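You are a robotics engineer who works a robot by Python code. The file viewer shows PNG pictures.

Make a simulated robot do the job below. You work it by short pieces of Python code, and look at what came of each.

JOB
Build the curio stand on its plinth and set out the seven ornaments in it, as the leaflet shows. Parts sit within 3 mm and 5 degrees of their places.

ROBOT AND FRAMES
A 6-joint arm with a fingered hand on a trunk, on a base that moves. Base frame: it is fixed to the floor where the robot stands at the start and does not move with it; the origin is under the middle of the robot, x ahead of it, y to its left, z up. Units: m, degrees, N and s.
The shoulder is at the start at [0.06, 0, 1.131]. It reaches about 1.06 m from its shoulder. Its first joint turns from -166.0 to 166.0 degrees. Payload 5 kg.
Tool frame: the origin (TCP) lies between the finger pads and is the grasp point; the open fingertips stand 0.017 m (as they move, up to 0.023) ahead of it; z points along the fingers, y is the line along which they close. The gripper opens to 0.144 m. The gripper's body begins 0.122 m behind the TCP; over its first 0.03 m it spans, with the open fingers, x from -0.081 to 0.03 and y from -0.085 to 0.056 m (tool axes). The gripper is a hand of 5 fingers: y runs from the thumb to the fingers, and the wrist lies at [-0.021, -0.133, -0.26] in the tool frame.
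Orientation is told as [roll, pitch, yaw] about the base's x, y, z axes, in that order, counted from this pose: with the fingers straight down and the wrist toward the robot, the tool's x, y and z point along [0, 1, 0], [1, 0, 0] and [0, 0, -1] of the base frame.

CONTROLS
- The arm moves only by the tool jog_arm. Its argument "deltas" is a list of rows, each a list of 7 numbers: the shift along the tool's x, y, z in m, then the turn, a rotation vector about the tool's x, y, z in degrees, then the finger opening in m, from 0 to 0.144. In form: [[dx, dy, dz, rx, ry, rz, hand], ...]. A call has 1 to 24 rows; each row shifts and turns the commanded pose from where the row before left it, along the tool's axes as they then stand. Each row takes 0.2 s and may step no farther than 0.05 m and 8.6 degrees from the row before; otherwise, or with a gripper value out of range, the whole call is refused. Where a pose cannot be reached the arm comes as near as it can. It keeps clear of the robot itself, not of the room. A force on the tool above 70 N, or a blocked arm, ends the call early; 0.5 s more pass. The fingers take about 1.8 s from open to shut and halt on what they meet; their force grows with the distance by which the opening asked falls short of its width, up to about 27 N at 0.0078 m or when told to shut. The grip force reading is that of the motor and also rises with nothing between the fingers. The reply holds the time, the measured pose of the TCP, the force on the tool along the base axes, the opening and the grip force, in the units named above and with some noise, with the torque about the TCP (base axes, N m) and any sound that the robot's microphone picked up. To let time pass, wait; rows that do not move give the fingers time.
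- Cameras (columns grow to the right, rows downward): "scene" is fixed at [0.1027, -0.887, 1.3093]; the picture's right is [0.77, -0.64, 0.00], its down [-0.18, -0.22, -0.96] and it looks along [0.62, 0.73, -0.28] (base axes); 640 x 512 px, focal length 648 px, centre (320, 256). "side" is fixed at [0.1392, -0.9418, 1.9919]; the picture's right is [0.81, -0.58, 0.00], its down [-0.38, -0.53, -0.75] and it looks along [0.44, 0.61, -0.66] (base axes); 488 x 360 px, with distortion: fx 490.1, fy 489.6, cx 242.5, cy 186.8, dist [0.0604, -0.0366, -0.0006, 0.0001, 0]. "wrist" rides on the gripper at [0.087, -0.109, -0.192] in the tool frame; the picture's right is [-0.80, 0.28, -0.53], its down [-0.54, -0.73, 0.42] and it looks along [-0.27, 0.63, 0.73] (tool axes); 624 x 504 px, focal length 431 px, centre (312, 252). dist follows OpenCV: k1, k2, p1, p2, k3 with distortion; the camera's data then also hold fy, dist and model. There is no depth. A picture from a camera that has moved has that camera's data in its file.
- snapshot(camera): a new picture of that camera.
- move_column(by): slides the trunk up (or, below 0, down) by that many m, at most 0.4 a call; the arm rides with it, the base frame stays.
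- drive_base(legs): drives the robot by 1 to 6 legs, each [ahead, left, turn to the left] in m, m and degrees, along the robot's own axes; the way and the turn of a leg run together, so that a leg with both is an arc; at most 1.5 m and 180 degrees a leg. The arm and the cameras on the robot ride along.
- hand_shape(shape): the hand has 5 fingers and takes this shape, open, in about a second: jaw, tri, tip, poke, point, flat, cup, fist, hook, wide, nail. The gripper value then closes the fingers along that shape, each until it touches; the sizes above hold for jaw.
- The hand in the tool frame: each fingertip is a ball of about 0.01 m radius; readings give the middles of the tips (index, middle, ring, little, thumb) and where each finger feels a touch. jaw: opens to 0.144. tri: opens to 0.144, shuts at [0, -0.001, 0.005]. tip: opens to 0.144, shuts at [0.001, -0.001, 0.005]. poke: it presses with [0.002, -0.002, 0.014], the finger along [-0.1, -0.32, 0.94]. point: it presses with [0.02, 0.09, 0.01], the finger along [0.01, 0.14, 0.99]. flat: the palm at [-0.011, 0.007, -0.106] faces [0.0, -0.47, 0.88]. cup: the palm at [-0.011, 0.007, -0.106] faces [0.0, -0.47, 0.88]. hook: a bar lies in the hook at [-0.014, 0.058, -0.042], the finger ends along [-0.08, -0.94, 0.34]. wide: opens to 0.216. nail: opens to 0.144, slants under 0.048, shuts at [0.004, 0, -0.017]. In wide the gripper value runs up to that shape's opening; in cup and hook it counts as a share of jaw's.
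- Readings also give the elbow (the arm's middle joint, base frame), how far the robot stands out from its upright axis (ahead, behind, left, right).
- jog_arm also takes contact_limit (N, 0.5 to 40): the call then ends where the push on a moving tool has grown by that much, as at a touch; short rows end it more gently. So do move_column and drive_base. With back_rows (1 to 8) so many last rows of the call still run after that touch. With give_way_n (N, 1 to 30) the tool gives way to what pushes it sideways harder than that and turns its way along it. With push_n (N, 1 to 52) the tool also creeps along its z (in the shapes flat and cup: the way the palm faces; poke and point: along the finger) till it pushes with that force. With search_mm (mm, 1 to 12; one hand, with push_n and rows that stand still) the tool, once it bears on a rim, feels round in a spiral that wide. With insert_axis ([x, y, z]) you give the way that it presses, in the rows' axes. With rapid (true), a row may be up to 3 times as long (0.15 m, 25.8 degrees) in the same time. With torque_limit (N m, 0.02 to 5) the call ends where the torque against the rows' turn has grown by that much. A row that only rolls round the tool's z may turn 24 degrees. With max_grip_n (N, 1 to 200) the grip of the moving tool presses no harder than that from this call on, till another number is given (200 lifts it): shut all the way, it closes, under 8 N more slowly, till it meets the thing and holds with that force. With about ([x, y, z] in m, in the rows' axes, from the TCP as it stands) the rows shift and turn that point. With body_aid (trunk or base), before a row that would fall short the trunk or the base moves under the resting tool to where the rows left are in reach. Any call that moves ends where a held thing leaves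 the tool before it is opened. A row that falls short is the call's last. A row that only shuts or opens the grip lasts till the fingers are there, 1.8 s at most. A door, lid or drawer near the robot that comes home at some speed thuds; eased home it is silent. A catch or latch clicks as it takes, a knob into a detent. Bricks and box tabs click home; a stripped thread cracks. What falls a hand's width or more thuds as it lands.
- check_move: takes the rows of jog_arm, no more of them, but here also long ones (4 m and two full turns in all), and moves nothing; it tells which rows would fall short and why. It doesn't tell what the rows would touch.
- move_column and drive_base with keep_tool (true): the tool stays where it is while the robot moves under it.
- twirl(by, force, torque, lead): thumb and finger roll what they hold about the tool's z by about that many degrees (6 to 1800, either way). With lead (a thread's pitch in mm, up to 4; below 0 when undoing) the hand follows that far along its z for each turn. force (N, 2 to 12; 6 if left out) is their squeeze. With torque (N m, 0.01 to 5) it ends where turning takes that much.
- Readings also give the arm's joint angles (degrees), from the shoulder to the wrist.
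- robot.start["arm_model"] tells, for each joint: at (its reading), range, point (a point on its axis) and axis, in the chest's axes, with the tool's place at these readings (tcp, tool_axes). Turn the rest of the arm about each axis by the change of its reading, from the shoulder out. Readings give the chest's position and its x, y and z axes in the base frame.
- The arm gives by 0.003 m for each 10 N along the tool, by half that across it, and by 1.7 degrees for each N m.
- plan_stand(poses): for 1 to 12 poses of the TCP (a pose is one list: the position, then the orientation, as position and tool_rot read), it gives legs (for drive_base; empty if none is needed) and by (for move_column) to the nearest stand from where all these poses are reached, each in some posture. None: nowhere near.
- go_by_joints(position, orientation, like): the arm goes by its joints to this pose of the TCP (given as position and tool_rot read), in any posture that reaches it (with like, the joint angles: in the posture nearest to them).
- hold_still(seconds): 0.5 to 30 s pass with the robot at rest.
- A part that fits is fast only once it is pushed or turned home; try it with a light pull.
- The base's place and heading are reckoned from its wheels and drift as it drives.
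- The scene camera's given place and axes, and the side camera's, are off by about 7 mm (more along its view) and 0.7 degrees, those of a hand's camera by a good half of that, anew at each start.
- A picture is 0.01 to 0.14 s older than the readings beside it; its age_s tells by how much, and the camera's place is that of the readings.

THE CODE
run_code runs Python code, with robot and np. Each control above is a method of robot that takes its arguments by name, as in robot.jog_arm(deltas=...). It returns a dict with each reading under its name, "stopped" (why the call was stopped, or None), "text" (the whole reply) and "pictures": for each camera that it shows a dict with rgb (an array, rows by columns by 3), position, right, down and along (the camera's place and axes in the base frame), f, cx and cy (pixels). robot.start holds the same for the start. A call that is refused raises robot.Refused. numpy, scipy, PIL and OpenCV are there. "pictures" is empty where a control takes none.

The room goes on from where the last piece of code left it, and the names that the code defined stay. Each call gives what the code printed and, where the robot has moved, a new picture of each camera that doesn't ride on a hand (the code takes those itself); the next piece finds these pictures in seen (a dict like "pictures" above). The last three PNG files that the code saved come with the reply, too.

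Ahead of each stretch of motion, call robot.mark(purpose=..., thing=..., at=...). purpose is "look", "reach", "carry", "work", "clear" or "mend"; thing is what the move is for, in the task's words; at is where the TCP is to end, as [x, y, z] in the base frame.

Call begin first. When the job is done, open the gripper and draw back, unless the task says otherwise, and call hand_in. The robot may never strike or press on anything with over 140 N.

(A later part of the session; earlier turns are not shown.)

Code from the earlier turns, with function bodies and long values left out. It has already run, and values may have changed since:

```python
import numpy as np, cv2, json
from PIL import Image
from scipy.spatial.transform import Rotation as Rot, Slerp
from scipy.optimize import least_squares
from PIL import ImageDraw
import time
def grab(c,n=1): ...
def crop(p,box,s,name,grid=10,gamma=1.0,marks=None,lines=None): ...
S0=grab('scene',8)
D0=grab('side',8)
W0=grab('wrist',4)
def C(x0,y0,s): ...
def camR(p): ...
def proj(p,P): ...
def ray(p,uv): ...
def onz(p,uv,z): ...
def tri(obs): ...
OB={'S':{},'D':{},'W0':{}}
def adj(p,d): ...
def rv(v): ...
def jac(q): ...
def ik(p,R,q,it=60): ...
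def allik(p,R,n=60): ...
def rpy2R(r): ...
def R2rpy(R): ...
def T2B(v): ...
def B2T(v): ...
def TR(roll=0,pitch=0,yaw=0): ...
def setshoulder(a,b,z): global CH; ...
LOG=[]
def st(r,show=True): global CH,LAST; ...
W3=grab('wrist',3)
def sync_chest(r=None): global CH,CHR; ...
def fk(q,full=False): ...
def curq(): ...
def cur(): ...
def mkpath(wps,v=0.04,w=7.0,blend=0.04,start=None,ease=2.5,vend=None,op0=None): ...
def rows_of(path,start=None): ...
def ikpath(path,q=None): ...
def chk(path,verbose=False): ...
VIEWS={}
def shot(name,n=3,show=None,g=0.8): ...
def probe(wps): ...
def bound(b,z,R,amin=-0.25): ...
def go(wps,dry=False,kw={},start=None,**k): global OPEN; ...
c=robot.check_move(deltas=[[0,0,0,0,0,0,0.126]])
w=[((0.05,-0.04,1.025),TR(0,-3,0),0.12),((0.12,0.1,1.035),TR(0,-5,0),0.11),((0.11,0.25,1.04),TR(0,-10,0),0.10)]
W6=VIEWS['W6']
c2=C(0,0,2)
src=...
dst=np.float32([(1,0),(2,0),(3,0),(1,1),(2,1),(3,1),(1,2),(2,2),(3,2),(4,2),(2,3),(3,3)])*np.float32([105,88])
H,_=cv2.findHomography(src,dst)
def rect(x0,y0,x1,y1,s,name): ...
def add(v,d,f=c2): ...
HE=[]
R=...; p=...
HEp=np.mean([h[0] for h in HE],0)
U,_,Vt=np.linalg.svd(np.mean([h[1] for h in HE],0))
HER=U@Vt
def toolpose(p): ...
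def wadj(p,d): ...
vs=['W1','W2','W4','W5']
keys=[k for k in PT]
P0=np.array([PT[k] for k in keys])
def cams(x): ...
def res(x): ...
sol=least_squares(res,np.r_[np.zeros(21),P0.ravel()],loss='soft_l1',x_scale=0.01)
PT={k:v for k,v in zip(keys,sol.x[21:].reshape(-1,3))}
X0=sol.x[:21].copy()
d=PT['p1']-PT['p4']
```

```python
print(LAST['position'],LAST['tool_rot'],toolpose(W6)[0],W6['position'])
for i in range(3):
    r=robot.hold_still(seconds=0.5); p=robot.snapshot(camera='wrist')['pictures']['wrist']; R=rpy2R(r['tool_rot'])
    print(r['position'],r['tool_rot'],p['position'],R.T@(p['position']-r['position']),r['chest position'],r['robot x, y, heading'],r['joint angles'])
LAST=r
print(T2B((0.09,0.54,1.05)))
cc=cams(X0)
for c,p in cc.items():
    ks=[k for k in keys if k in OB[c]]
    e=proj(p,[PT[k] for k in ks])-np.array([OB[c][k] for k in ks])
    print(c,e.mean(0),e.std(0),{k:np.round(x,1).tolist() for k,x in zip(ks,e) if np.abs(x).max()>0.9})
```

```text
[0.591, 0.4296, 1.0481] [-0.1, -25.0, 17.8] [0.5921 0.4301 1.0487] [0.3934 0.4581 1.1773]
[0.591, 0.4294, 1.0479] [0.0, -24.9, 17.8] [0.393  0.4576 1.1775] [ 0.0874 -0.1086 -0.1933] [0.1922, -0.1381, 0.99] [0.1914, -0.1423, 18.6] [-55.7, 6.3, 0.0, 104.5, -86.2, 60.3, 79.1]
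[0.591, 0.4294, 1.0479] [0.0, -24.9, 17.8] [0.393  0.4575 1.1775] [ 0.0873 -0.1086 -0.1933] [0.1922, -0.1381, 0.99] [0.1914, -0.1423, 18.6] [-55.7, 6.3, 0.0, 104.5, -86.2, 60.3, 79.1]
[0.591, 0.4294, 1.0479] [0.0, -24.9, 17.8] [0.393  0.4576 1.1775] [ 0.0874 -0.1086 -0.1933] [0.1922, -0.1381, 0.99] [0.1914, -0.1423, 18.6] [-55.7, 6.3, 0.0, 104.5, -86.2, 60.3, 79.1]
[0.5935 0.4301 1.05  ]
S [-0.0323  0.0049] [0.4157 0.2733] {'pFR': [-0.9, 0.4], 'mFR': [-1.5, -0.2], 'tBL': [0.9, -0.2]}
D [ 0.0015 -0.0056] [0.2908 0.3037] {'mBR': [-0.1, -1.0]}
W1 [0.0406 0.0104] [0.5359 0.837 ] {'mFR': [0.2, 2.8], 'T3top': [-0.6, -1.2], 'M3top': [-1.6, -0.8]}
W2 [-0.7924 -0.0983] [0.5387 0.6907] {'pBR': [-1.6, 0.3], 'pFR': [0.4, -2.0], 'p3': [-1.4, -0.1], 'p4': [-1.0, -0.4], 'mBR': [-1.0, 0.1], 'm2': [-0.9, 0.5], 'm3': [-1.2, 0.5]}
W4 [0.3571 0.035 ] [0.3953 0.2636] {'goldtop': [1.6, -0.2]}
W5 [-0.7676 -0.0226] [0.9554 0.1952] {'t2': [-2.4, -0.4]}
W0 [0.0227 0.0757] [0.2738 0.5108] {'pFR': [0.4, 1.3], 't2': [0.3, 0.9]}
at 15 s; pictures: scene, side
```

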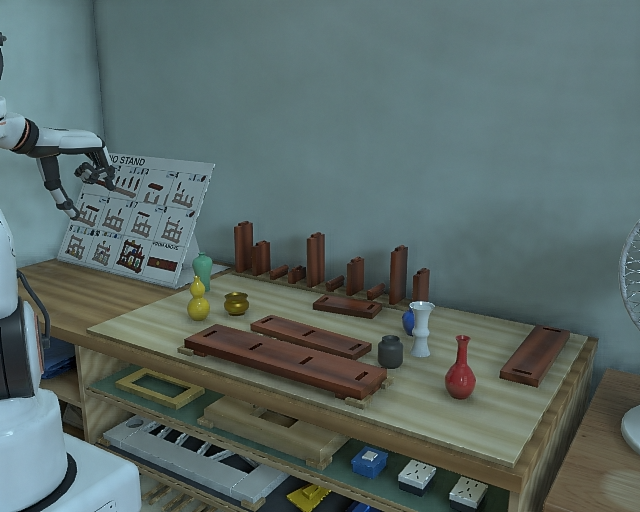

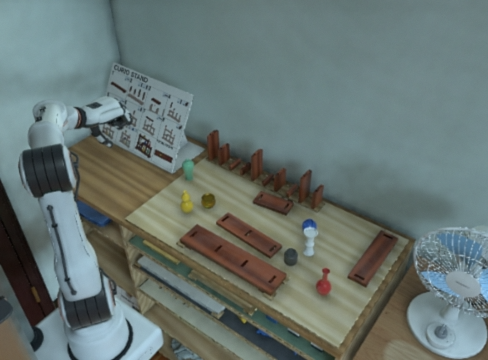

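```python
from scipy.ndimage import map_coordinates, gaussian_filter1d
TH=18.4; RT=Rot.from_euler('z',TH,degrees=True).as_matrix(); OT=np.array([0.6743,-0.1103,0])
W3['r']=LOG[2]; VIEWS['W3']=W3; VIEWS['W0']=W0; VIEWS['S']=grab('scene',8); VIEWS['D']=grab('side',8)
def Rz(d): return rv([0,0,np.radians(d)])
PR=dict(z0=0.8395,pz=0.863,pa=0.,pb=0.,pyaw=0.,pL=0.344,pW=0.081,pT=0.014,pitch=0.1,sl=0.031,sw=0.009,bW=0.058,bT=0.013,ov=0.013,
        uW=0.058,uT=0.012,tl=0.028,tw=0.008,th=0.005,rz=0.848,hT=0.11,hM=0.07,hS=0.026)
for n,k1,k2 in [('m','m1','m3'),('s','s1','s2'),('t','t1','t2')]:
    A,B=B2T(PT[k1]),B2T(PT[k2]); c=(A+B)/2; d=A-B
    PR[n+'a'],PR[n+'b'],PR[n+'yaw']=c[0],c[1],np.degrees(np.arctan2(-d[0],d[1]))
RACK=['T1','M1','C1','S','T2','C2','M2','C3','T3','M3']
for i,n in enumerate(RACK): PR[n+'a']=0.3745; PR[n+'b']=0.369-0.0503*i; PR[n+'yaw']=0.
for c,x in [('S',X0[:6]),('D',X0[6:12]),('HE',X0[12:18]),('W0',np.r_[X0[18],X0[19],0,0,0,X0[20]])]:
    for i in range(6): PR[f'{c}_{i}']=x[i]
def v6(P,c): return np.array([P.get(f'{c}_{i}',0.) for i in range(6)])
def getcam(P,v):
    p=VIEWS[v]
    if v[0] in 'SD': return adj(p,v6(P,v[0]))
    return adj(wadj(p,v6(P,'HE')),v6(P,v))
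def board(P,n,c,R,nsl,span):
    o={n:(c,np.array([P['bW']/2,span/2+P['ov'],P['bT']/2]),R,'box')}
    for i,b in enumerate(np.linspace(span/2,-span/2,nsl)):
        o[f'{n}.s{i}']=(c+R@[0,b,P['bT']/2],np.array([P['sl']/2,P['sw']/2,0]),R,'slot')
    return o
def post(P,n,base,R,h,low=False):
    o={n:(base+R@[0,0,h/2],np.array([P['uW']/2,P['uT']/2,h/2]),R,'box')}
    o[n+'.t']=(base+R@[0,0,h+P['th']/2],np.array([P['tl']/2,P['tw']/2,P['th']/2]),R,'ten')
    if low: o[n+'.b']=(base+R@[0,0,-P['th']/2],np.array([P['tl']/2,P['tw']/2,P['th']/2]),R,'tenb')
    return o
def plinth(P):
    R=Rz(P['pyaw']); c=np.array([P['pa'],P['pb'],P['pz']-P['pT']/2])
    o={'p':(c,np.array([P['pW'],P['pL'],P['pT']])/2,R,'box')}
    for i in range(4): o[f'p.s{i}']=(c+R@[0,(1.5-i)*P['pitch'],P['pT']/2],np.array([P['sl']/2,P['sw']/2,0]),R,'slot')
    return o
BOARDS={'m':(3,2),'s':(2,1),'t':(2,2)}
def build0(P,v=None):
    o=plinth(P)
    for n,(ns,k) in BOARDS.items(): o.update(board(P,n,np.array([P[n+'a'],P[n+'b'],P['z0']+P['bT']/2]),Rz(P[n+'yaw']),ns,k*P['pitch']))
    for n in RACK:
        if n[0]!='C': o.update(post(P,n,np.array([P[n+'a'],P[n+'b'],P['rz']]),Rz(P[n+'yaw']),P['h'+n[0]]))
    return o
def projT(cam,X): return proj(cam,np.atleast_2d(X)@RT.T+OT)
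def samples(model,cam,step=4,only=None,margin=0.12):
    eye=B2T(cam['position']); out=[]; Hh,Ww=cam['rgb'].shape[:2]
    for n,(c,h,R,kind) in model.items():
        if kind=='occ' or (only and n.split('.')[0] not in only): continue
        e=R.T@(eye-c)
        for ax in range(3):
            if kind=='slot' and ax==2: continue
            a1,a2=[k for k in range(3) if k!=ax]
            for s1 in (-1,1):
                for s2 in (-1,1):
                    if kind=='slot':
                        if s2<0 or e[2]<0: continue
                        sil=2
                    else:
                        f1=e[a1]*s1>h[a1]; f2=e[a2]*s2>h[a2]
                        if not(f1 or f2): continue
                        sil=int(f1!=f2)
                        if kind=='ten' and a2==2 and s2<0: continue
                        if kind=='tenb' and a2==2 and s2>0: continue
                    u=np.zeros((2,3)); u[:,a1]=s1; u[:,a2]=s2; u[:,ax]=[-1,1]
                    X=c+(u*h)@R.T
                    if ((X@RT.T+OT-cam['position'])@cam['along']).min()<0.03: continue
                    uv=projT(cam,X); L=np.linalg.norm(uv[1]-uv[0])
                    if L<3.5 or L>3000: continue
                    m=max(1,int((L-3)/step)); t=(np.arange(m)+0.5)/m; mm=min(0.4,2.0/L); t=mm+t*(1-2*mm)
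                    U=u[0]+t[:,None]*(u[1]-u[0]); XX=c+(U*h)@R.T; q=projT(cam,XX)
                    ok=(q[:,0]>4)&(q[:,0]<Ww-5)&(q[:,1]>4)&(q[:,1]<Hh-5)
                    for n2,(cb_,hb,Rb,kb) in model.items():
                        if n2==n or kb=='slot' or not ok.any(): continue
                        o_=(XX-cb_)@Rb; d_=(eye-XX)@Rb; d_[np.abs(d_)<1e-9]=1e-9; hh=hb-2e-4
                        t1=(-hh-o_)/d_; t2=(hh-o_)/d_
                        tn=np.minimum(t1,t2).max(1); tf=np.maximum(t1,t2).min(1)
                        ok&=~((tn<tf)&(tf>0.002)&(tn<1))
                    tg=(uv[1]-uv[0])/L; nr=np.array([-tg[1],tg[0]])
                    if nr@(uv.mean(0)-projT(cam,c)[0])<0: nr=-nr
                    for k in np.where(ok)[0]: out.append((n,U[k],q[k],nr,sil))
    return out
def iswood(c): return (c[...,0]>1.17*c[...,1])&(c[...,0]>1.2*c[...,2])
def measure(cam,sm,rad,thr=5):
    if not sm: return []
    img=cam['img']; q=np.array([s[2] for s in sm]); nr=np.array([s[3] for s in sm]); tg=nr[:,::-1]*[1,-1]
    d=np.arange(-rad-3,rad+3.01,0.25); prof=0
    for t in (-1,0,1):
        X=q[:,None]+nr[:,None]*d[None,:,None]+tg[:,None]*t
        prof=prof+np.stack([map_coordinates(img[...,k],[X[...,1],X[...,0]],order=1,mode='nearest') for k in range(3)],-1)/3
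    g=np.linalg.norm(gaussian_filter1d(prof,2.0,axis=1,order=1),axis=2)*4
    out=[]
    for i,s in enumerate(sm):
        gi=g[i]; pk=[k for k in range(12,len(d)-12) if gi[k]>=gi[k-1] and gi[k]>gi[k+1] and gi[k]>thr]
        if s[4]==1: pk=[k for k in pk if iswood(prof[i,k-7])]
        elif s[4]==2: pk=[k for k in pk if iswood(prof[i,k+7])]
        else: pk=[k for k in pk if iswood(prof[i,k-7]) and iswood(prof[i,k+7])] if rad<=2 else []
        if not pk: continue
        k=max(pk,key=lambda k:gi[k]*np.exp(-0.5*(d[k]/rad)**2*1.5))
        off=0.5*(gi[k-1]-gi[k+1])/(gi[k-1]-2*gi[k]+gi[k+1])
        out.append((s[0],s[1],q[i]+nr[i]*(d[k]+0.25*off),nr[i],s[4]))
    return out
def fit(P,build,views,free,rads=(4,2.5,1.5,1.2),only=None,sig=0.6,verbose=True,mask=None,prior=None):
    P=dict(P); names=list(free); sg=np.array([free[k] for k in names]); xp=np.array([(prior or P).get(k,0.) for k in names]); x=np.array([P.get(k,0.) for k in names])
    for rad in rads:
        M={}
        for v in views:
            cam=getcam(P,v); m=measure(cam,samples(build(P,v),cam,only=only,step=4 if v[0]!='D' else 5),rad)
            if mask: m=[s for s in m if mask(v,s)]
            if m:
                nm=np.array([s[0] for s in m]); M[v]=([(n,np.where(nm==n)[0]) for n in set(nm)],np.array([s[1] for s in m]),np.array([s[2] for s in m]),np.array([s[3] for s in m]))
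        def rs(x,split=False):
            Q=dict(P); Q.update(zip(names,x)); r={}
            for v,(gs,U,q,nr) in M.items():
                mod=build(Q,v); X=np.zeros_like(U)
                for n,ix in gs: c,h,R,_=mod[n]; X[ix]=c+(U[ix]*h)@R.T
                r[v]=((projT(getcam(Q,v),X)-q)*nr).sum(1)
            return r if split else np.concatenate(list(r.values()))
        r0=rs(x); J=np.stack([(rs(x+np.eye(len(x))[i]*sg[i]*0.01)-r0)/0.01 for i in range(len(x))],1); dz=np.zeros(len(x))
        for it in range(8):
            r=r0+J@dz; w=1/(1+(r/max(0.4,rad*0.3))**2)/sig**2
            Hs=J.T@(J*w[:,None])+np.eye(len(x)); dz=-np.linalg.solve(Hs,J.T@(w*r0)+(x-xp)/sg)
        x=x+dz*sg; P.update(zip(names,x))
    sd=np.sqrt(np.diag(np.linalg.inv(Hs)))*sg
    if verbose:
        print({v:(len(r),round(float(np.median(np.abs(r))),2)) for v,r in rs(x,True).items()})
        print('; '.join('%s=%.4f(%.4f)'%(k,a,b) for k,a,b in zip(names,x,sd)))
    return P
def overlay(P,build,v,box,s,name,gamma=0.7,extra=None,grid=20):
    cam=getcam(P,v); sm=samples(build(P,v),cam,step=2)
    im=crop(cam,box,s,name,grid=grid,gamma=gamma,marks=None if extra is None else projT(cam,extra)); d=ImageDraw.Draw(im)
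    for x in sm:
        X=(x[2][0]-box[0])*s+(s-1)/2; Y=(x[2][1]-box[1])*s+(s-1)/2; d.ellipse([X-0.8,Y-0.8,X+0.8,Y+0.8],fill=(0,255,255))
    im.save(name)
free={k:0.004 for k in ['z0','pz','pa','pb','pL','pW','pT','sl','sw','bW','bT','ov','uW','uT','tl','tw','th','rz','hT','hM','hS']}
free.update(pitch=0.001,pyaw=1)
for n in 'mst': free.update({n+'a':0.005,n+'b':0.005,n+'yaw':2})
for n in RACK:
    if n[0]!='C': free.update({n+'a':0.005,n+'b':0.005,n+'yaw':1})
for c in ['S','D']: free.update({f'{c}_{i}':0.012 for i in range(6)})
free.update({f'HE_{i}':(0.003 if i<3 else 0.005) for i in range(6)})
free.update(W0_0=0.01,W0_1=0.01,W0_2=0.0007,W0_3=0.001,W0_4=0.001,W0_5=0.01)
WV=['W1','W3','W4','W5','W6']
for v in WV: free.update({f'{v}_{i}':(0.0005 if i<3 else 0.001) for i in range(6)})
t0=time.time(); PRI=dict(PR); PRI.update({f'HE_{i}':0 for i in range(6)})
P1=fit(PR,build0,['S','D','W0']+WV,free,prior=PRI); print(time.time()-t0)
overlay(P1,build0,'W4',(0,0,400,460),3,'a.png'); overlay(P1,build0,'W5',(130,90,380,400),4,'b.png'); overlay(P1,build0,'S',(170,210,460,410),5,'c.png')
```

```text
{'S': (550, 0.11), 'D': (225, 0.11), 'W0': (504, 0.1), 'W1': (642, 0.12), 'W3': (571, 0.07), 'W4': (768, 0.09), 'W5': (243, 0.17), 'W6': (98, 0.15)}
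z0=0.8426(0.0018); pz=0.8653(0.0017); pa=0.0027(0.0013); pb=0.0009(0.0013); pL=0.3436(0.0005); pW=0.0837(0.0001); pT=0.0154(0.0001); sl=0.0307(0.0002); sw=0.0087(0.0001); bW=0.0597(0.0001); bT=0.0127(0.0001); ov=0.0138(0.0001); uW=0.0564(0.0005); uT=0.0112(0.0001); tl=0.0323(0.0007); tw=0.0083(0.0003); th=0.0063(0.0003); rz=0.8501(0.0018); hT=0.1089(0.0004); hM=0.0687(0.0004); hS=0.0241(0.0007); pitch=0.1002(0.0001); pyaw=-0.1840(0.0819); ma=0.1177(0.0012); mb=0.0208(0.0013); myaw=-4.4879(0.0877); sa=0.2889(0.0012); sb=0.0391(0.0013); syaw=7.7878(0.1521); ta=0.2672(0.0012); tb=-0.3439(0.0014); tyaw=90.1543(0.1272); T1a=0.3732(0.0016); T1b=0.3685(0.0014); T1yaw=2.3154(0.2484); M1a=0.3713(0.0015); M1b=0.3163(0.0014); M1yaw=-0.1026(0.3689); Sa=0.3708(0.0014); Sb=0.2161(0.0013); Syaw=0.0923(0.5287); T2a=0.3707(0.0013); T2b=0.1658(0.0013); T2yaw=0.4045(0.3363); M2a=0.3713(0.0013); M2b=0.0660(0.0013); M2yaw=-0.0405(0.3036); T3a=0.3703(0.0012); T3b=-0.0346(0.0013); T3yaw=-0.1106(0.3552); M3a=0.3701(0.0012); M3b=-0.0845(0.0013); M3yaw=0.6835(0.3670); S_0=0.0053(0.0021); S_1=-0.0068(0.0021); S_2=-0.0017(0.0020); S_3=0.0038(0.0007); S_4=-0.0085(0.0009); S_5=0.0052(0.0015); D_0=0.0011(0.0037); D_1=0.0031(0.0037); D_2=0.0039(0.0043); D_3=0.0052(0.0025); D_4=0.0003(0.0025); D_5=0.0099(0.0019); HE_0=0.0023(0.0014); HE_1=0.0033(0.0013); HE_2=0.0030(0.0017); HE_3=0.0008(0.0010); HE_4=-0.0016(0.0007); HE_5=0.0015(0.0013); W0_0=0.0011(0.0007); W0_1=-0.0009(0.0009); W0_2=0.0004(0.0005); W0_3=-0.0003(0.0007); W0_4=0.0001(0.0007); W0_5=0.0074(0.0009); W1_0=0.0001(0.0004); W1_1=-0.0000(0.0004); W1_2=-0.0000(0.0004); W1_3=-0.0001(0.0007); W1_4=0.0001(0.0007); W1_5=0.0006(0.0006); W3_0=-0.0008(0.0003); W3_1=-0.0004(0.0004); W3_2=0.0001(0.0004); W3_3=-0.0002(0.0007); W3_4=-0.0006(0.0007); W3_5=0.0000(0.0006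); W4_0=0.0008(0.0003); W4_1=0.0000(0.0003); W4_2=-0.0002(0.0003); W4_3=-0.0005(0.0007); W4_4=0.0006(0.0007); W4_5=-0.0012(0.0006); W5_0=0.0004(0.0004); W5_1=0.0008(0.0004); W5_2=0.0001(0.0004); W5_3=0.0016(0.0007); W5_4=-0.0007(0.0008); W5_5=0.0018(0.0007); W6_0=-0.0003(0.0005); W6_1=-0.0003(0.0005); W6_2=-0.0002(0.0005); W6_3=-0.0003(0.0009); W6_4=0.0006(0.0009); W6_5=-0.0012(0.0008)
4.821893215179443
at 15 s; pictures: a.png, b.png, c.png
```

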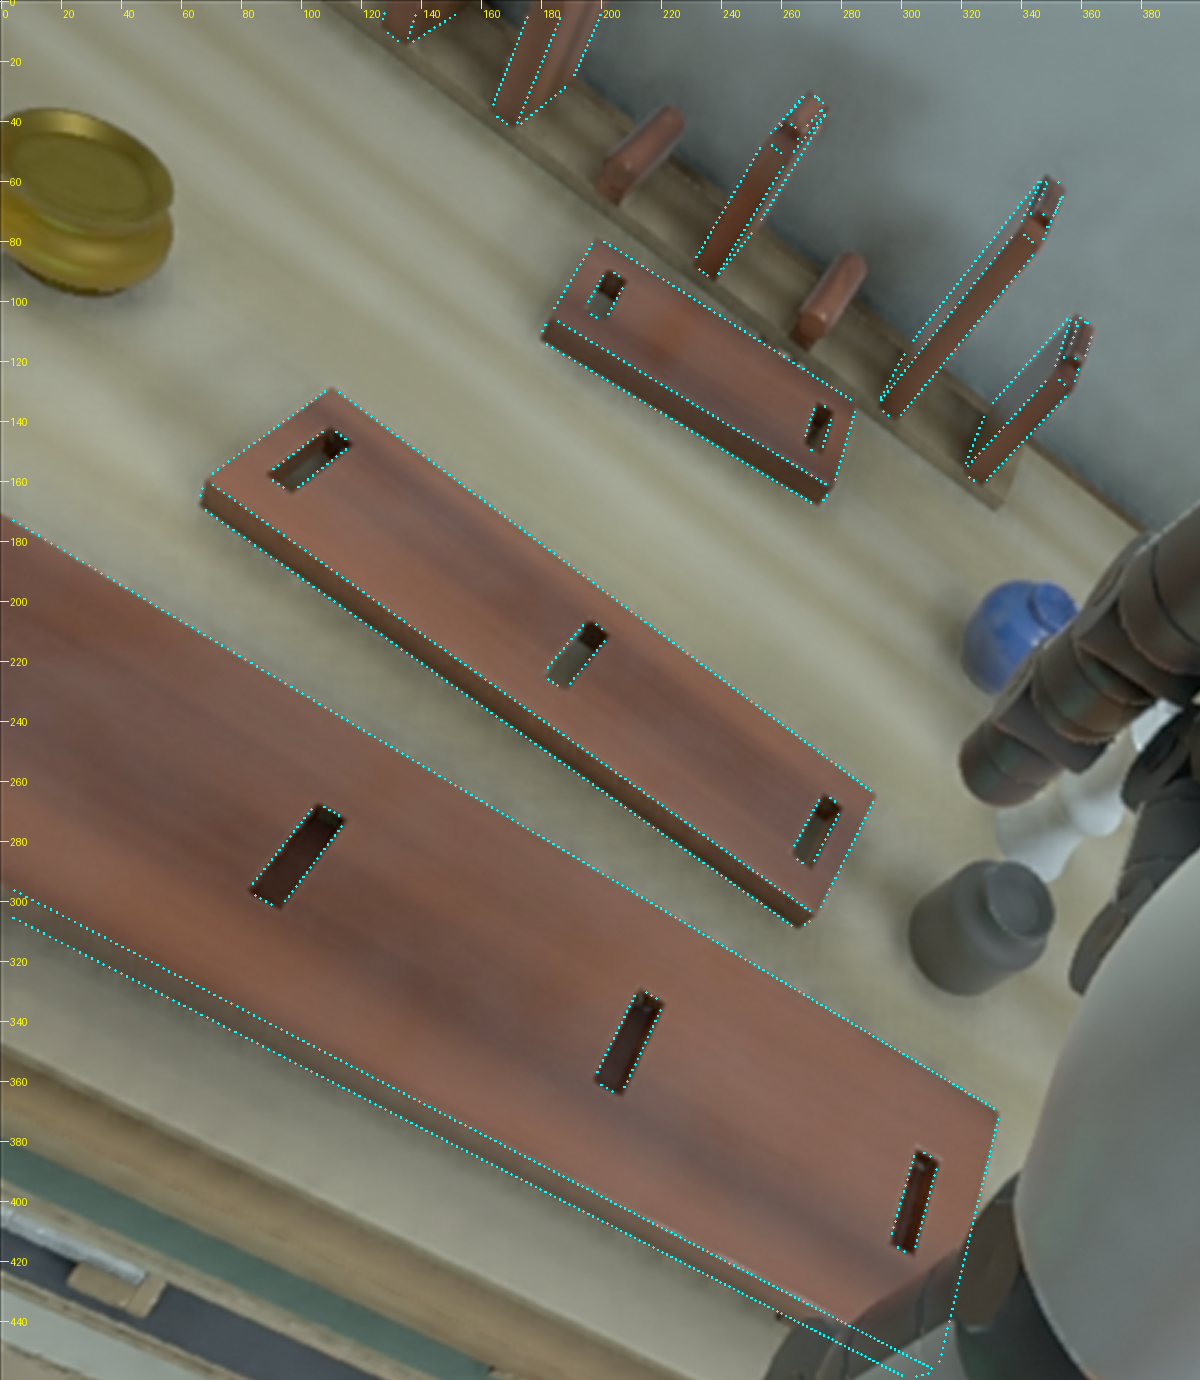

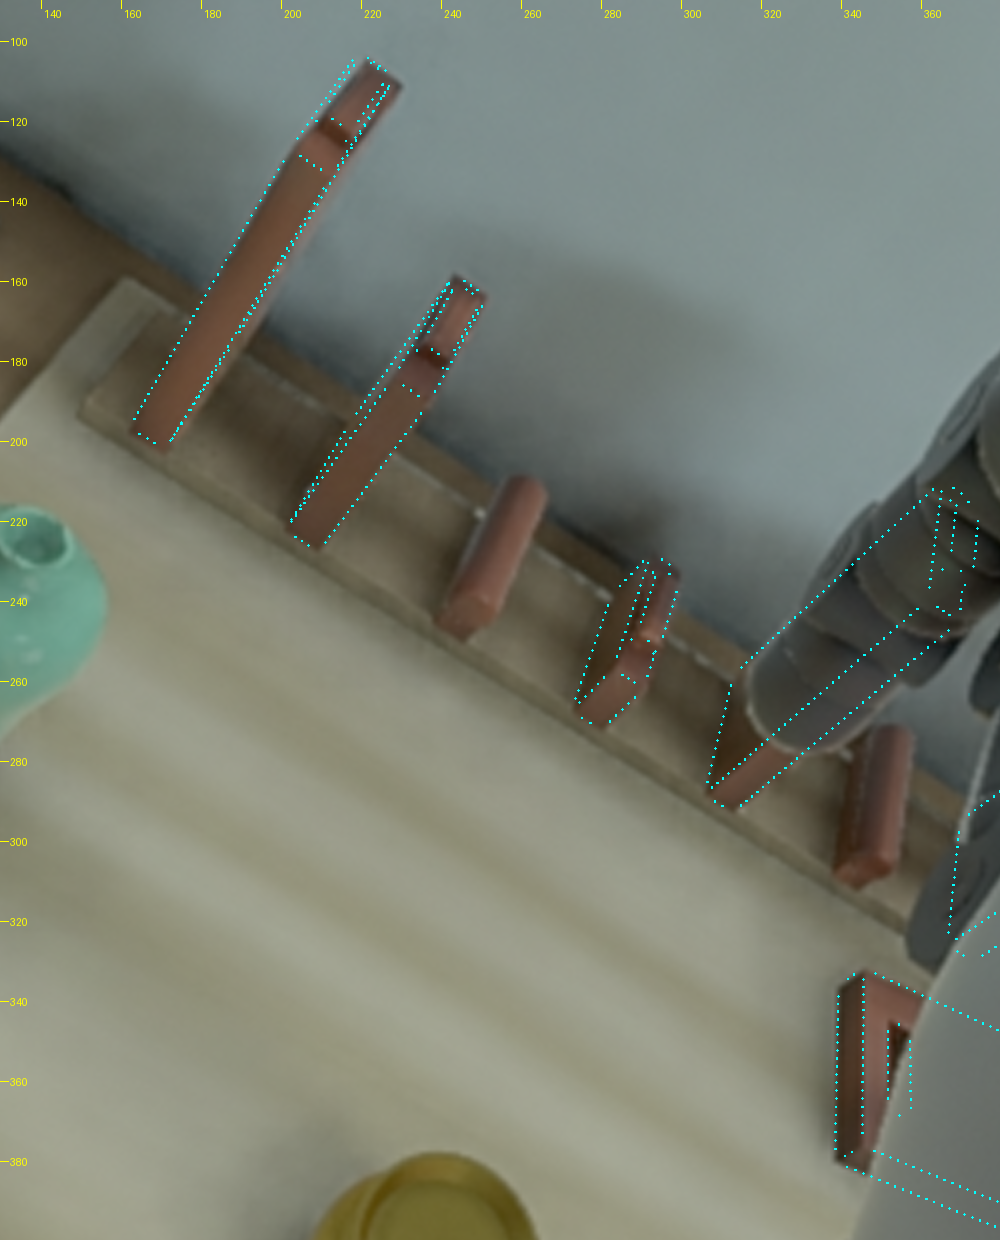

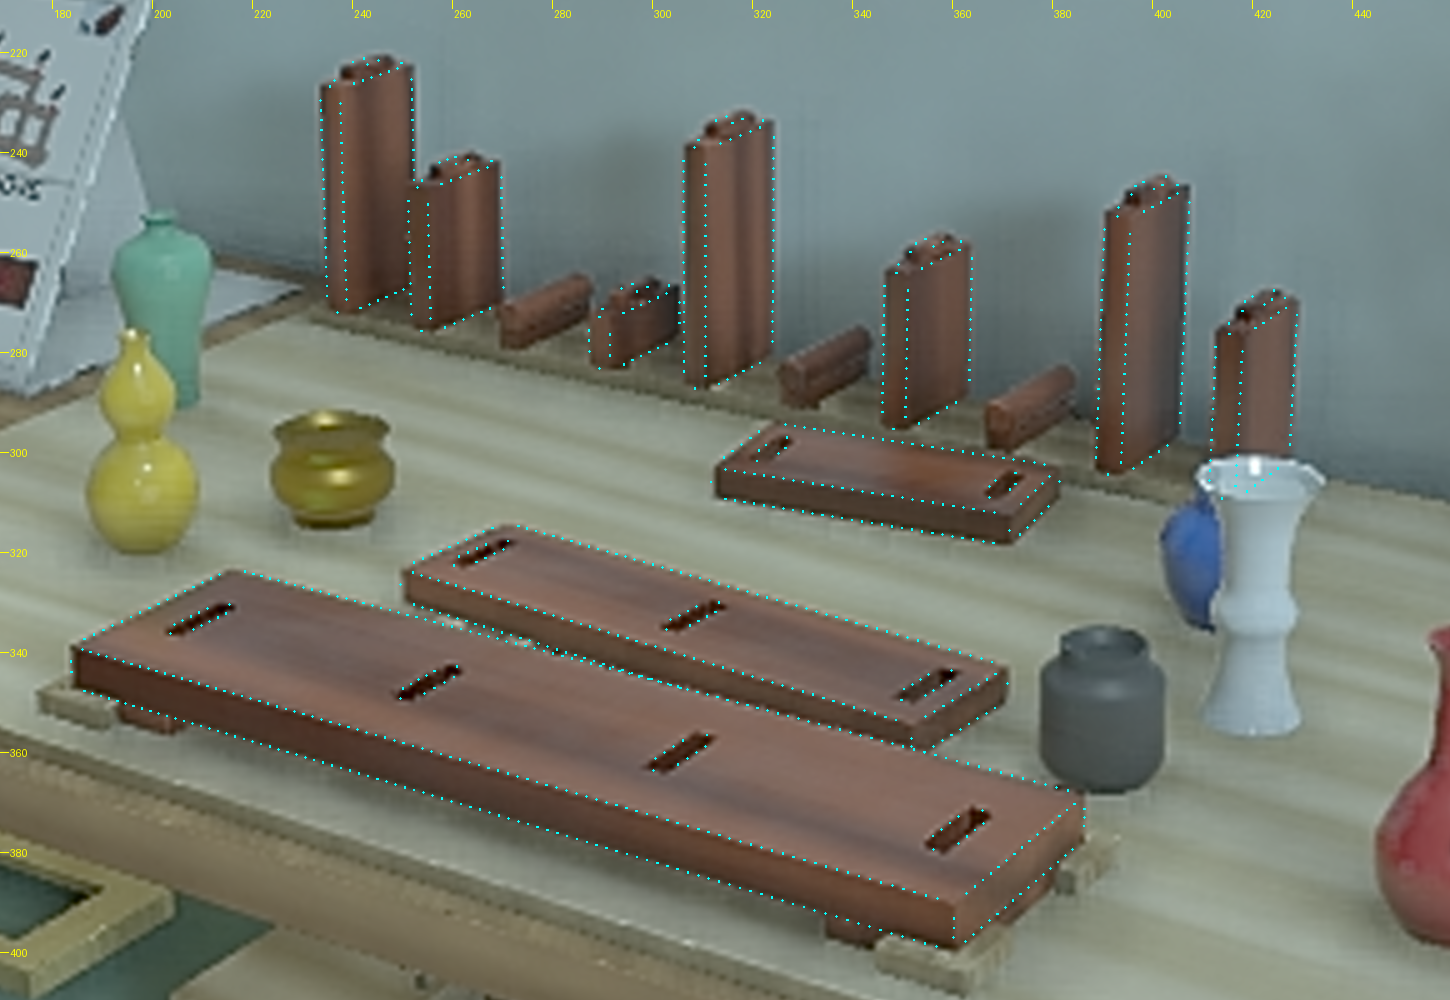

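```python
for i,n in enumerate(RACK): P1[n+'a']=0.3707; P1[n+'b']=0.3662-0.0501*i; P1[n+'yaw']=-0.2
for n in RACK:
    if n[0]!='C': free[n+'yaw']=0.5; PRI[n+'yaw']=-0.2
P1=fit(P1,build0,['S','D','W0']+WV,free,prior=PRI,rads=(2,1.5,1.2,1.2),verbose=False)
print({k:round(float(v),4) for k,v in P1.items() if '_' not in k or k[:2]=='HE'})
def onzT(v,uv,z,P=None): return B2T(onz(getcam(P or P1,v),uv,z))
for uv in [c2(215,229),c2(350,322),c2(560,461)]: print('back edge',onzT('W5',uv,0.835))
for uv in [c2(620,122),c2(780,262)]: print('back edge',onzT('W3',uv,0.835))
print('side table corner',[onzT('S',(607.5,369),z) for z in (0.7,0.75)],B2T(tri([(getcam(P1,'S'),(607.5,369)),(getcam(P1,'W0'),c2(800,268))])))
from scipy.ndimage import gaussian_filter
def wallimg(v,a,bs,zs):
    B,Z=np.meshgrid(bs,zs); X=np.stack([np.full(B.size,a),B.ravel(),Z.ravel()],1); cam=getcam(P1,v); uv=projT(cam,X)
    img=cam['img']; c=np.stack([map_coordinates(img[...,k],[uv[:,1],uv[:,0]],order=1,cval=0) for k in range(3)],-1).reshape(B.shape+(3,))
    ok=(c[...,2]>c[...,0]*1.06)&(c[...,1]>60)&(uv[:,0].reshape(B.shape)>2)&(uv[:,1].reshape(B.shape)>2)
    if v[0]=='W': ok&=((uv[:,1]<110)|((uv[:,0]<360)&(uv[:,1]<175))).reshape(B.shape)
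    ok=cv2.erode(ok.astype(np.uint8),np.ones((5,5)))>0
    g=np.log(c.sum(-1)+1); w=ok.astype(float)
    f=lambda s:gaussian_filter(g*w,s)/(gaussian_filter(w,s)+1e-6)
    return f(1.5)-f(7),ok
bs=np.arange(0.45,-0.6,-0.003); zs=np.arange(1.3,0.88,-0.003)
for pair in [('W4','W5'),('W1','W4'),('W3','W4'),('W1','W3'),('W0','W1'),('S','W4'),('S','W5')]:
    sc=[]
    for a in np.arange(0.41,0.5,0.005):
        A,oa=wallimg(pair[0],a,bs,zs); B,ob=wallimg(pair[1],a,bs,zs); o=oa&ob
        sc.append(np.corrcoef(np.clip(A[o],-.015,.015),np.clip(B[o],-.015,.015))[0,1] if o.sum()>100 else 0)
    print(pair,o.sum(),0.41+0.005*np.argmax(sc),np.round(sc,2))
```

```text
{'z0': 0.8426, 'pz': 0.8653, 'pa': 0.003, 'pb': 0.0011, 'pyaw': -0.177, 'pL': 0.3437, 'pW': 0.0837, 'pT': 0.0154, 'pitch': 0.1002, 'sl': 0.0308, 'sw': 0.0087, 'bW': 0.0598, 'bT': 0.0127, 'ov': 0.0138, 'uW': 0.0553, 'uT': 0.0114, 'tl': 0.0306, 'tw': 0.0077, 'th': 0.0053, 'rz': 0.8504, 'hT': 0.1099, 'hM': 0.0695, 'hS': 0.0257, 'ma': 0.1181, 'mb': 0.021, 'myaw': -4.4842, 'sa': 0.2894, 'sb': 0.0393, 'syaw': 7.8068, 'ta': 0.2678, 'tb': -0.3438, 'tyaw': 90.172, 'T1a': 0.3716, 'T1b': 0.3672, 'T1yaw': -0.4191, 'M1a': 0.371, 'M1b': 0.3167, 'M1yaw': -0.2058, 'C1a': 0.3707, 'C1b': 0.266, 'C1yaw': -0.2, 'Sa': 0.3705, 'Sb': 0.2165, 'Syaw': 0.0467, 'T2a': 0.3706, 'T2b': 0.1659, 'T2yaw': 0.0651, 'C2a': 0.3707, 'C2b': 0.1157, 'C2yaw': -0.2, 'M2a': 0.371, 'M2b': 0.066, 'M2yaw': -0.3938, 'C3a': 0.3707, 'C3b': 0.0155, 'C3yaw': -0.2, 'T3a': 0.3699, 'T3b': -0.0345, 'T3yaw': -0.2338, 'M3a': 0.3697, 'M3b': -0.0847, 'M3yaw': -0.1943, 'HE_0': 0.0024, 'HE_1': 0.0034, 'HE_2': 0.0029, 'HE_3': 0.0006, 'HE_4': -0.0014, 'HE_5': 0.0013}
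back edge [0.4323 0.4831 0.835 ]
back edge [0.4291 0.3887 0.835 ]
back edge [0.4286 0.2248 0.835 ]
back edge [ 0.4238 -0.1414  0.835 ]
back edge [ 0.4157 -0.3049  0.835 ]
side table corner [array([ 0.6041, -0.4205,  0.7   ]), array([ 0.4898, -0.4324,  0.75  ])] [ 0.211  -0.4655  0.8867]
('W4', 'W5') 0 0.41 [0 0 0 0 0 0 0 0 0 0 0 0 0 0 0 0 0 0 0]
('W1', 'W4') 4033 0.44499999999999995 [0.52 0.54 0.53 0.54 0.53 0.54 0.54 0.55 0.54 0.53 0.52 0.51 0.51 0.5  0.49 0.48 0.49 0.47 0.47]
('W3', 'W4') 0 0.41 [0 0 0 0 0 0 0 0 0 0 0 0 0 0 0 0 0 0 0]
('W1', 'W3') 1929 0.41 [0.51 0.49 0.48 0.47 0.46 0.46 0.46 0.46 0.47 0.46 0.44 0.44 0.44 0.42 0.41 0.41 0.41 0.42 0.42]
('W0', 'W1') 1 0.41 [0.62 0.52 0.41 0.25 0.09 0.09 0.12 0.22 0.33 0.42 0.   0.   0.   0.   0.   0.   0.   0.   0.  ]
('S', 'W4') 5768 0.435 [0.42 0.44 0.44 0.45 0.46 0.47 0.46 0.46 0.45 0.43 0.41 0.39 0.36 0.29 0.24 0.21 0.15 0.1  0.07]
('S', 'W5') 6520 0.44499999999999995 [0.17 0.24 0.32 0.38 0.43 0.5  0.54 0.55 0.54 0.5  0.43 0.34 0.26 0.19 0.14 0.09 0.08 0.08 0.09]
at 15 s; pictures: none, as the robot has not moved
```

```python
for l in LOG: print(l['opening'],l['fingertips'][0],l['fingertips'][4])
def tool2T(v,X):
    t,R=toolpose(VIEWS[v]); return B2T(np.atleast_2d(X)@R.T+t)
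def gridov(v,cam,box,s,name,x=0.0,tv=None,g=0.6):
    L=[]
    for y in np.arange(-0.1,0.101,0.02): L.append([tuple(q) for q in projT(cam,tool2T(tv or v,[[x,y,-0.14],[x,y,0.02]]))])
    for z in np.arange(-0.14,0.021,0.02): L.append([tuple(q) for q in projT(cam,tool2T(tv or v,[[x,-0.1,z],[x,0.1,z]]))])
    crop(cam,box,s,name,gamma=g,lines=L,grid=20,marks=projT(cam,tool2T(tv or v,VIEWS[tv or v]['r']['fingertips'])))
gridov('W6',getcam(P1,'W6'),(200,100,520,504),3,'a.png',x=0.0)
gridov('W6',getcam(P1,'S'),(0,100,140,240),9,'b.png',x=0.0)
gridov('W6',getcam(P1,'D'),(50,80,150,160),10,'c.png',x=0.0)
```

```text
0.1436 [0.0093, 0.081, 0.005] [-0.0003, -0.083, 0.0028]
0.1436 [0.0093, 0.081, 0.005] [-0.0003, -0.083, 0.0028]
0.1399 [-0.0005, 0.0756, 0.0051] [-0.0003, -0.083, 0.0028]
0.1262 [-0.0007, 0.067, 0.0068] [0.0009, -0.0721, 0.0055]
0.103 [0.0005, 0.0595, 0.0063] [0.0001, -0.0618, 0.0057]
0.086 [0.0004, 0.0523, 0.006] [-0.0003, -0.0539, 0.0057]
at 15 s; pictures: a.png, b.png, c.png
```

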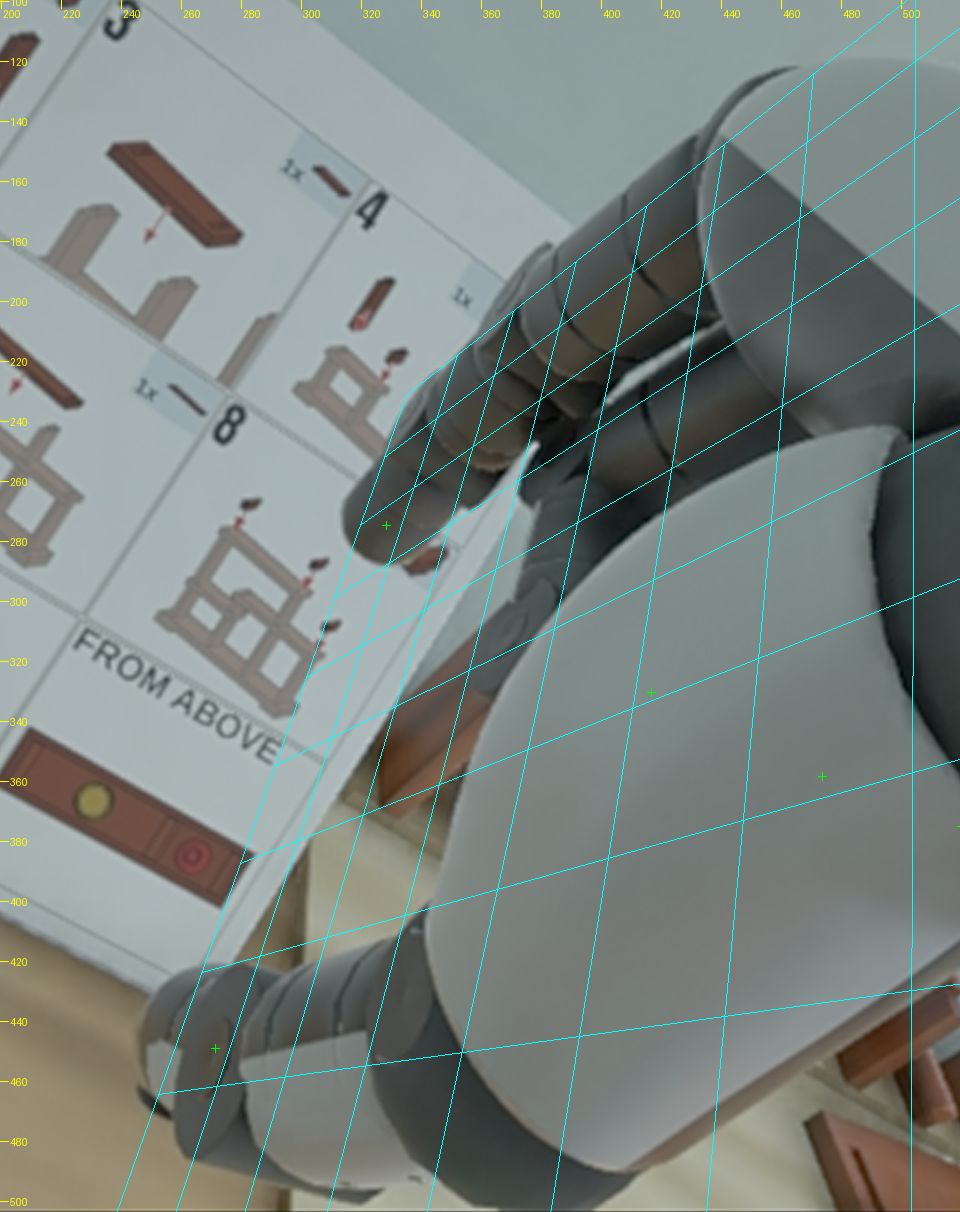

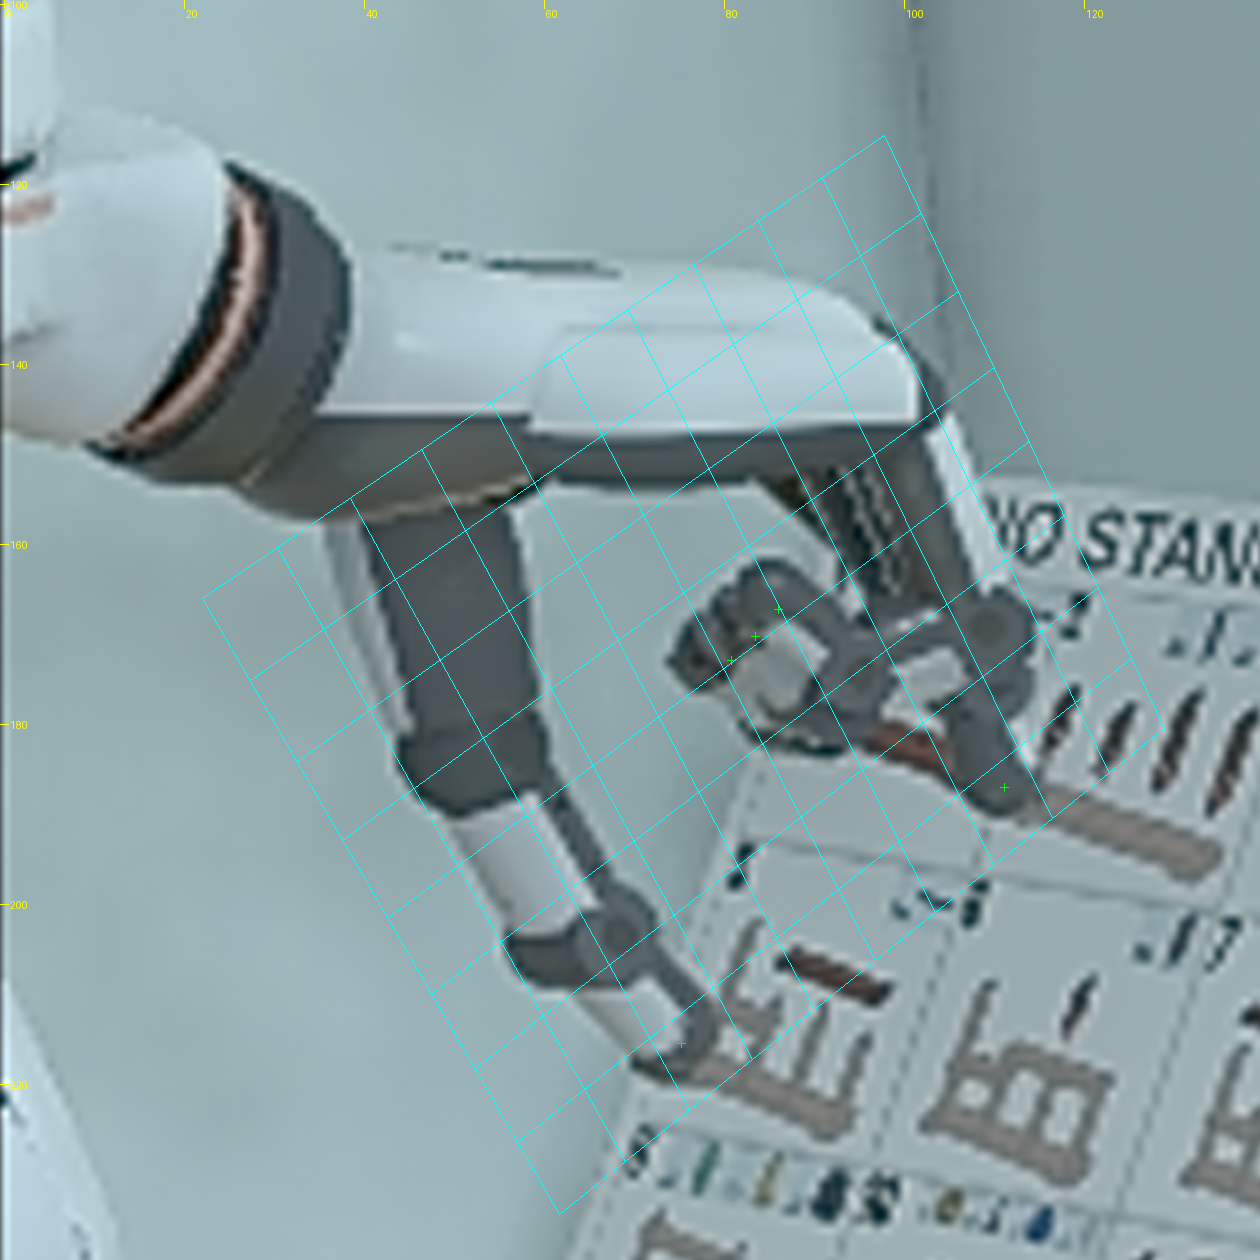

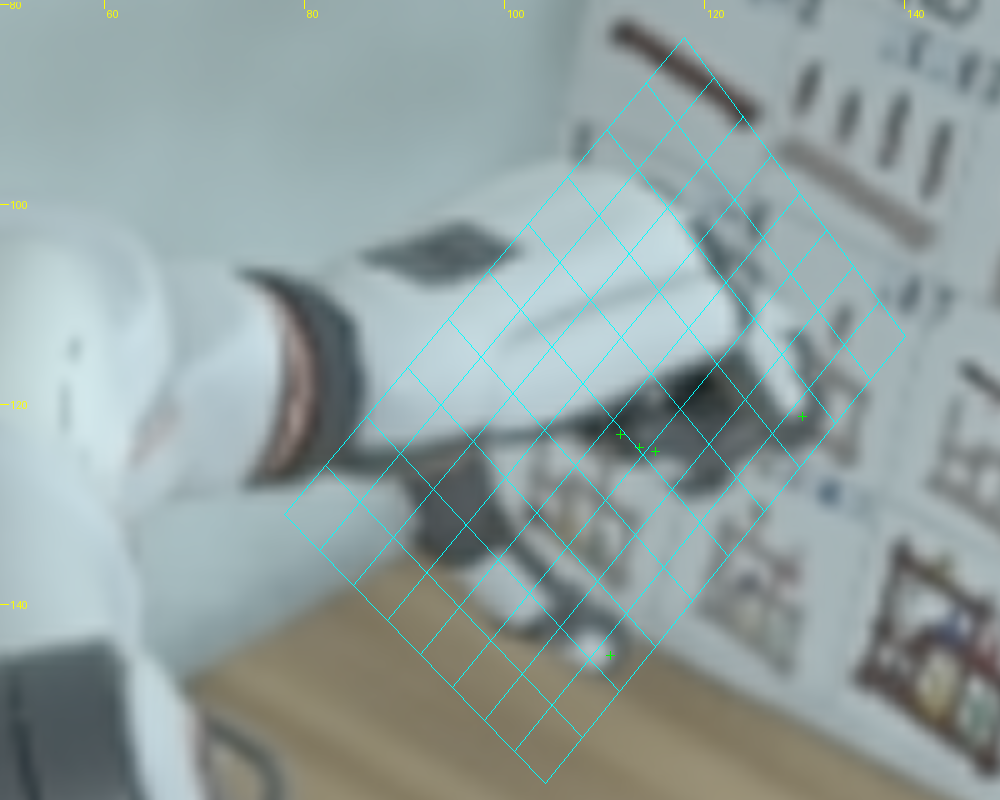

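```python
PP=dict(P1); NV=[0]
def look(show=None,n=2,scene=False,g=0.8):
    NV[0]+=1; v='W%d'%(NV[0]+10)
    robot.snapshot(camera='wrist'); p=shot(v,n,show,g)
    if scene:
        s='S'+v[1:]; VIEWS[s]=grab('scene',3); d='D'+v[1:]; VIEWS[d]=grab('side',2)
    return v
def vfree(v,s=1.0): return {f'{v}_{i}':s*(0.0006 if i<3 else 0.0012) for i in range(6)}
def toolT(v,P=None):
    """tool pose in the table frame for view v, with the view's fitted correction"""
    P=P or PP; t,R=toolpose(VIEWS[v]); d=v6(P,v); c=wadj(VIEWS[v],v6(P,'HE'))['position']; Rd=rv(d[3:])
    return B2T(c+d[:3]+Rd@(t-c)),RT.T@Rd@R
robot.mark(purpose='reach',thing='tall upright',at=list(T2B((0.3708,0.367,0.951))))
go([((0.19,0.38,1.04),TR(0,-10,0),0.078),((0.362,0.367,1.02),TR(0,0,-0.2),0.070),((0.366,0.367,0.995),TR(0,0,-0.2),0.070)],blend=0.06)
v=look('a.png',scene=True); print(v,LAST['fingertips'])
fr={k:free[k] for k in free if k[0] not in 'W'}; 
for w in WV+[v]: fr.update(vfree(w))
fr.update({k:free[k] for k in free if k.startswith('W0')})
PP=fit(PP,build0,['S','D','W0']+WV+[v],fr,prior=PRI,rads=(3,2,1.5,1.2),verbose=False)
print({k:round(float(x),4) for k,x in PP.items() if '_' not in k or k[:2]=='HE' or k.startswith(v)})
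print(toolT(v))
overlay(PP,build0,v,(120,200,420,504),4,'b.png')
```

```text
t=17.4 T [0.3681 0.3662 0.9968] rpyT [-0.3 -0.3  0.1] F [-2.9, -0.6, 1.7] open 0.0665 gf 0.0 q [-18.9, 41.5, 0.0, 50.3, -31.2, 62.5, 6.9] stop None
    ['touch: [[0.0066, 0.0696, -0.0515], -, -, -, -]', "joints allow a turn about the tool's z of: [30.0, -50.0]"]
W11 [[-0.0002, 0.0437, 0.006], [-0.0131, -0.0052, -0.0663], [-0.0348, -0.0104, -0.0784], [-0.0506, -0.012, -0.0878], [-0.0002, -0.0472, 0.0037]]
{'z0': 0.8419, 'pz': 0.8647, 'pa': 0.003, 'pb': 0.0013, 'pyaw': -0.2157, 'pL': 0.3436, 'pW': 0.0837, 'pT': 0.0154, 'pitch': 0.1001, 'sl': 0.0307, 'sw': 0.0087, 'bW': 0.0597, 'bT': 0.0127, 'ov': 0.0138, 'uW': 0.0553, 'uT': 0.0114, 'tl': 0.0305, 'tw': 0.0079, 'th': 0.0052, 'rz': 0.8497, 'hT': 0.11, 'hM': 0.0696, 'hS': 0.0255, 'ma': 0.1181, 'mb': 0.021, 'myaw': -4.512, 'sa': 0.2893, 'sb': 0.0392, 'syaw': 7.7946, 'ta': 0.2675, 'tb': -0.3438, 'tyaw': 90.1047, 'T1a': 0.3712, 'T1b': 0.3665, 'T1yaw': -0.2426, 'M1a': 0.3708, 'M1b': 0.3161, 'M1yaw': -0.3072, 'C1a': 0.3707, 'C1b': 0.266, 'C1yaw': -0.2, 'Sa': 0.3704, 'Sb': 0.216, 'Syaw': -0.0309, 'T2a': 0.3705, 'T2b': 0.1657, 'T2yaw': 0.1554, 'C2a': 0.3707, 'C2b': 0.1157, 'C2yaw': -0.2, 'M2a': 0.3709, 'M2b': 0.0658, 'M2yaw': -0.3777, 'C3a': 0.3707, 'C3b': 0.0155, 'C3yaw': -0.2, 'T3a': 0.3696, 'T3b': -0.0346, 'T3yaw': -0.2488, 'M3a': 0.3695, 'M3b': -0.0849, 'M3yaw': -0.2251, 'HE_0': 0.0031, 'HE_1': 0.0034, 'HE_2': 0.0039, 'HE_3': 0.0003, 'HE_4': -0.0024, 'HE_5': 0.0024, 'W11_0': -0.0003, 'W11_1': 0.0006, 'W11_2': 0.0002, 'W11_3': -0.0011, 'W11_4': -0.0007, 'W11_5': 0.0}
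(array([0.3683, 0.3677, 0.9955]), array([[-0.0035,  1.    ,  0.004 ],
       [ 1.    ,  0.0035, -0.0041],
       [-0.0041,  0.004 , -1.    ]]))
at 17 s; pictures: scene, side, a.png, b.png
```

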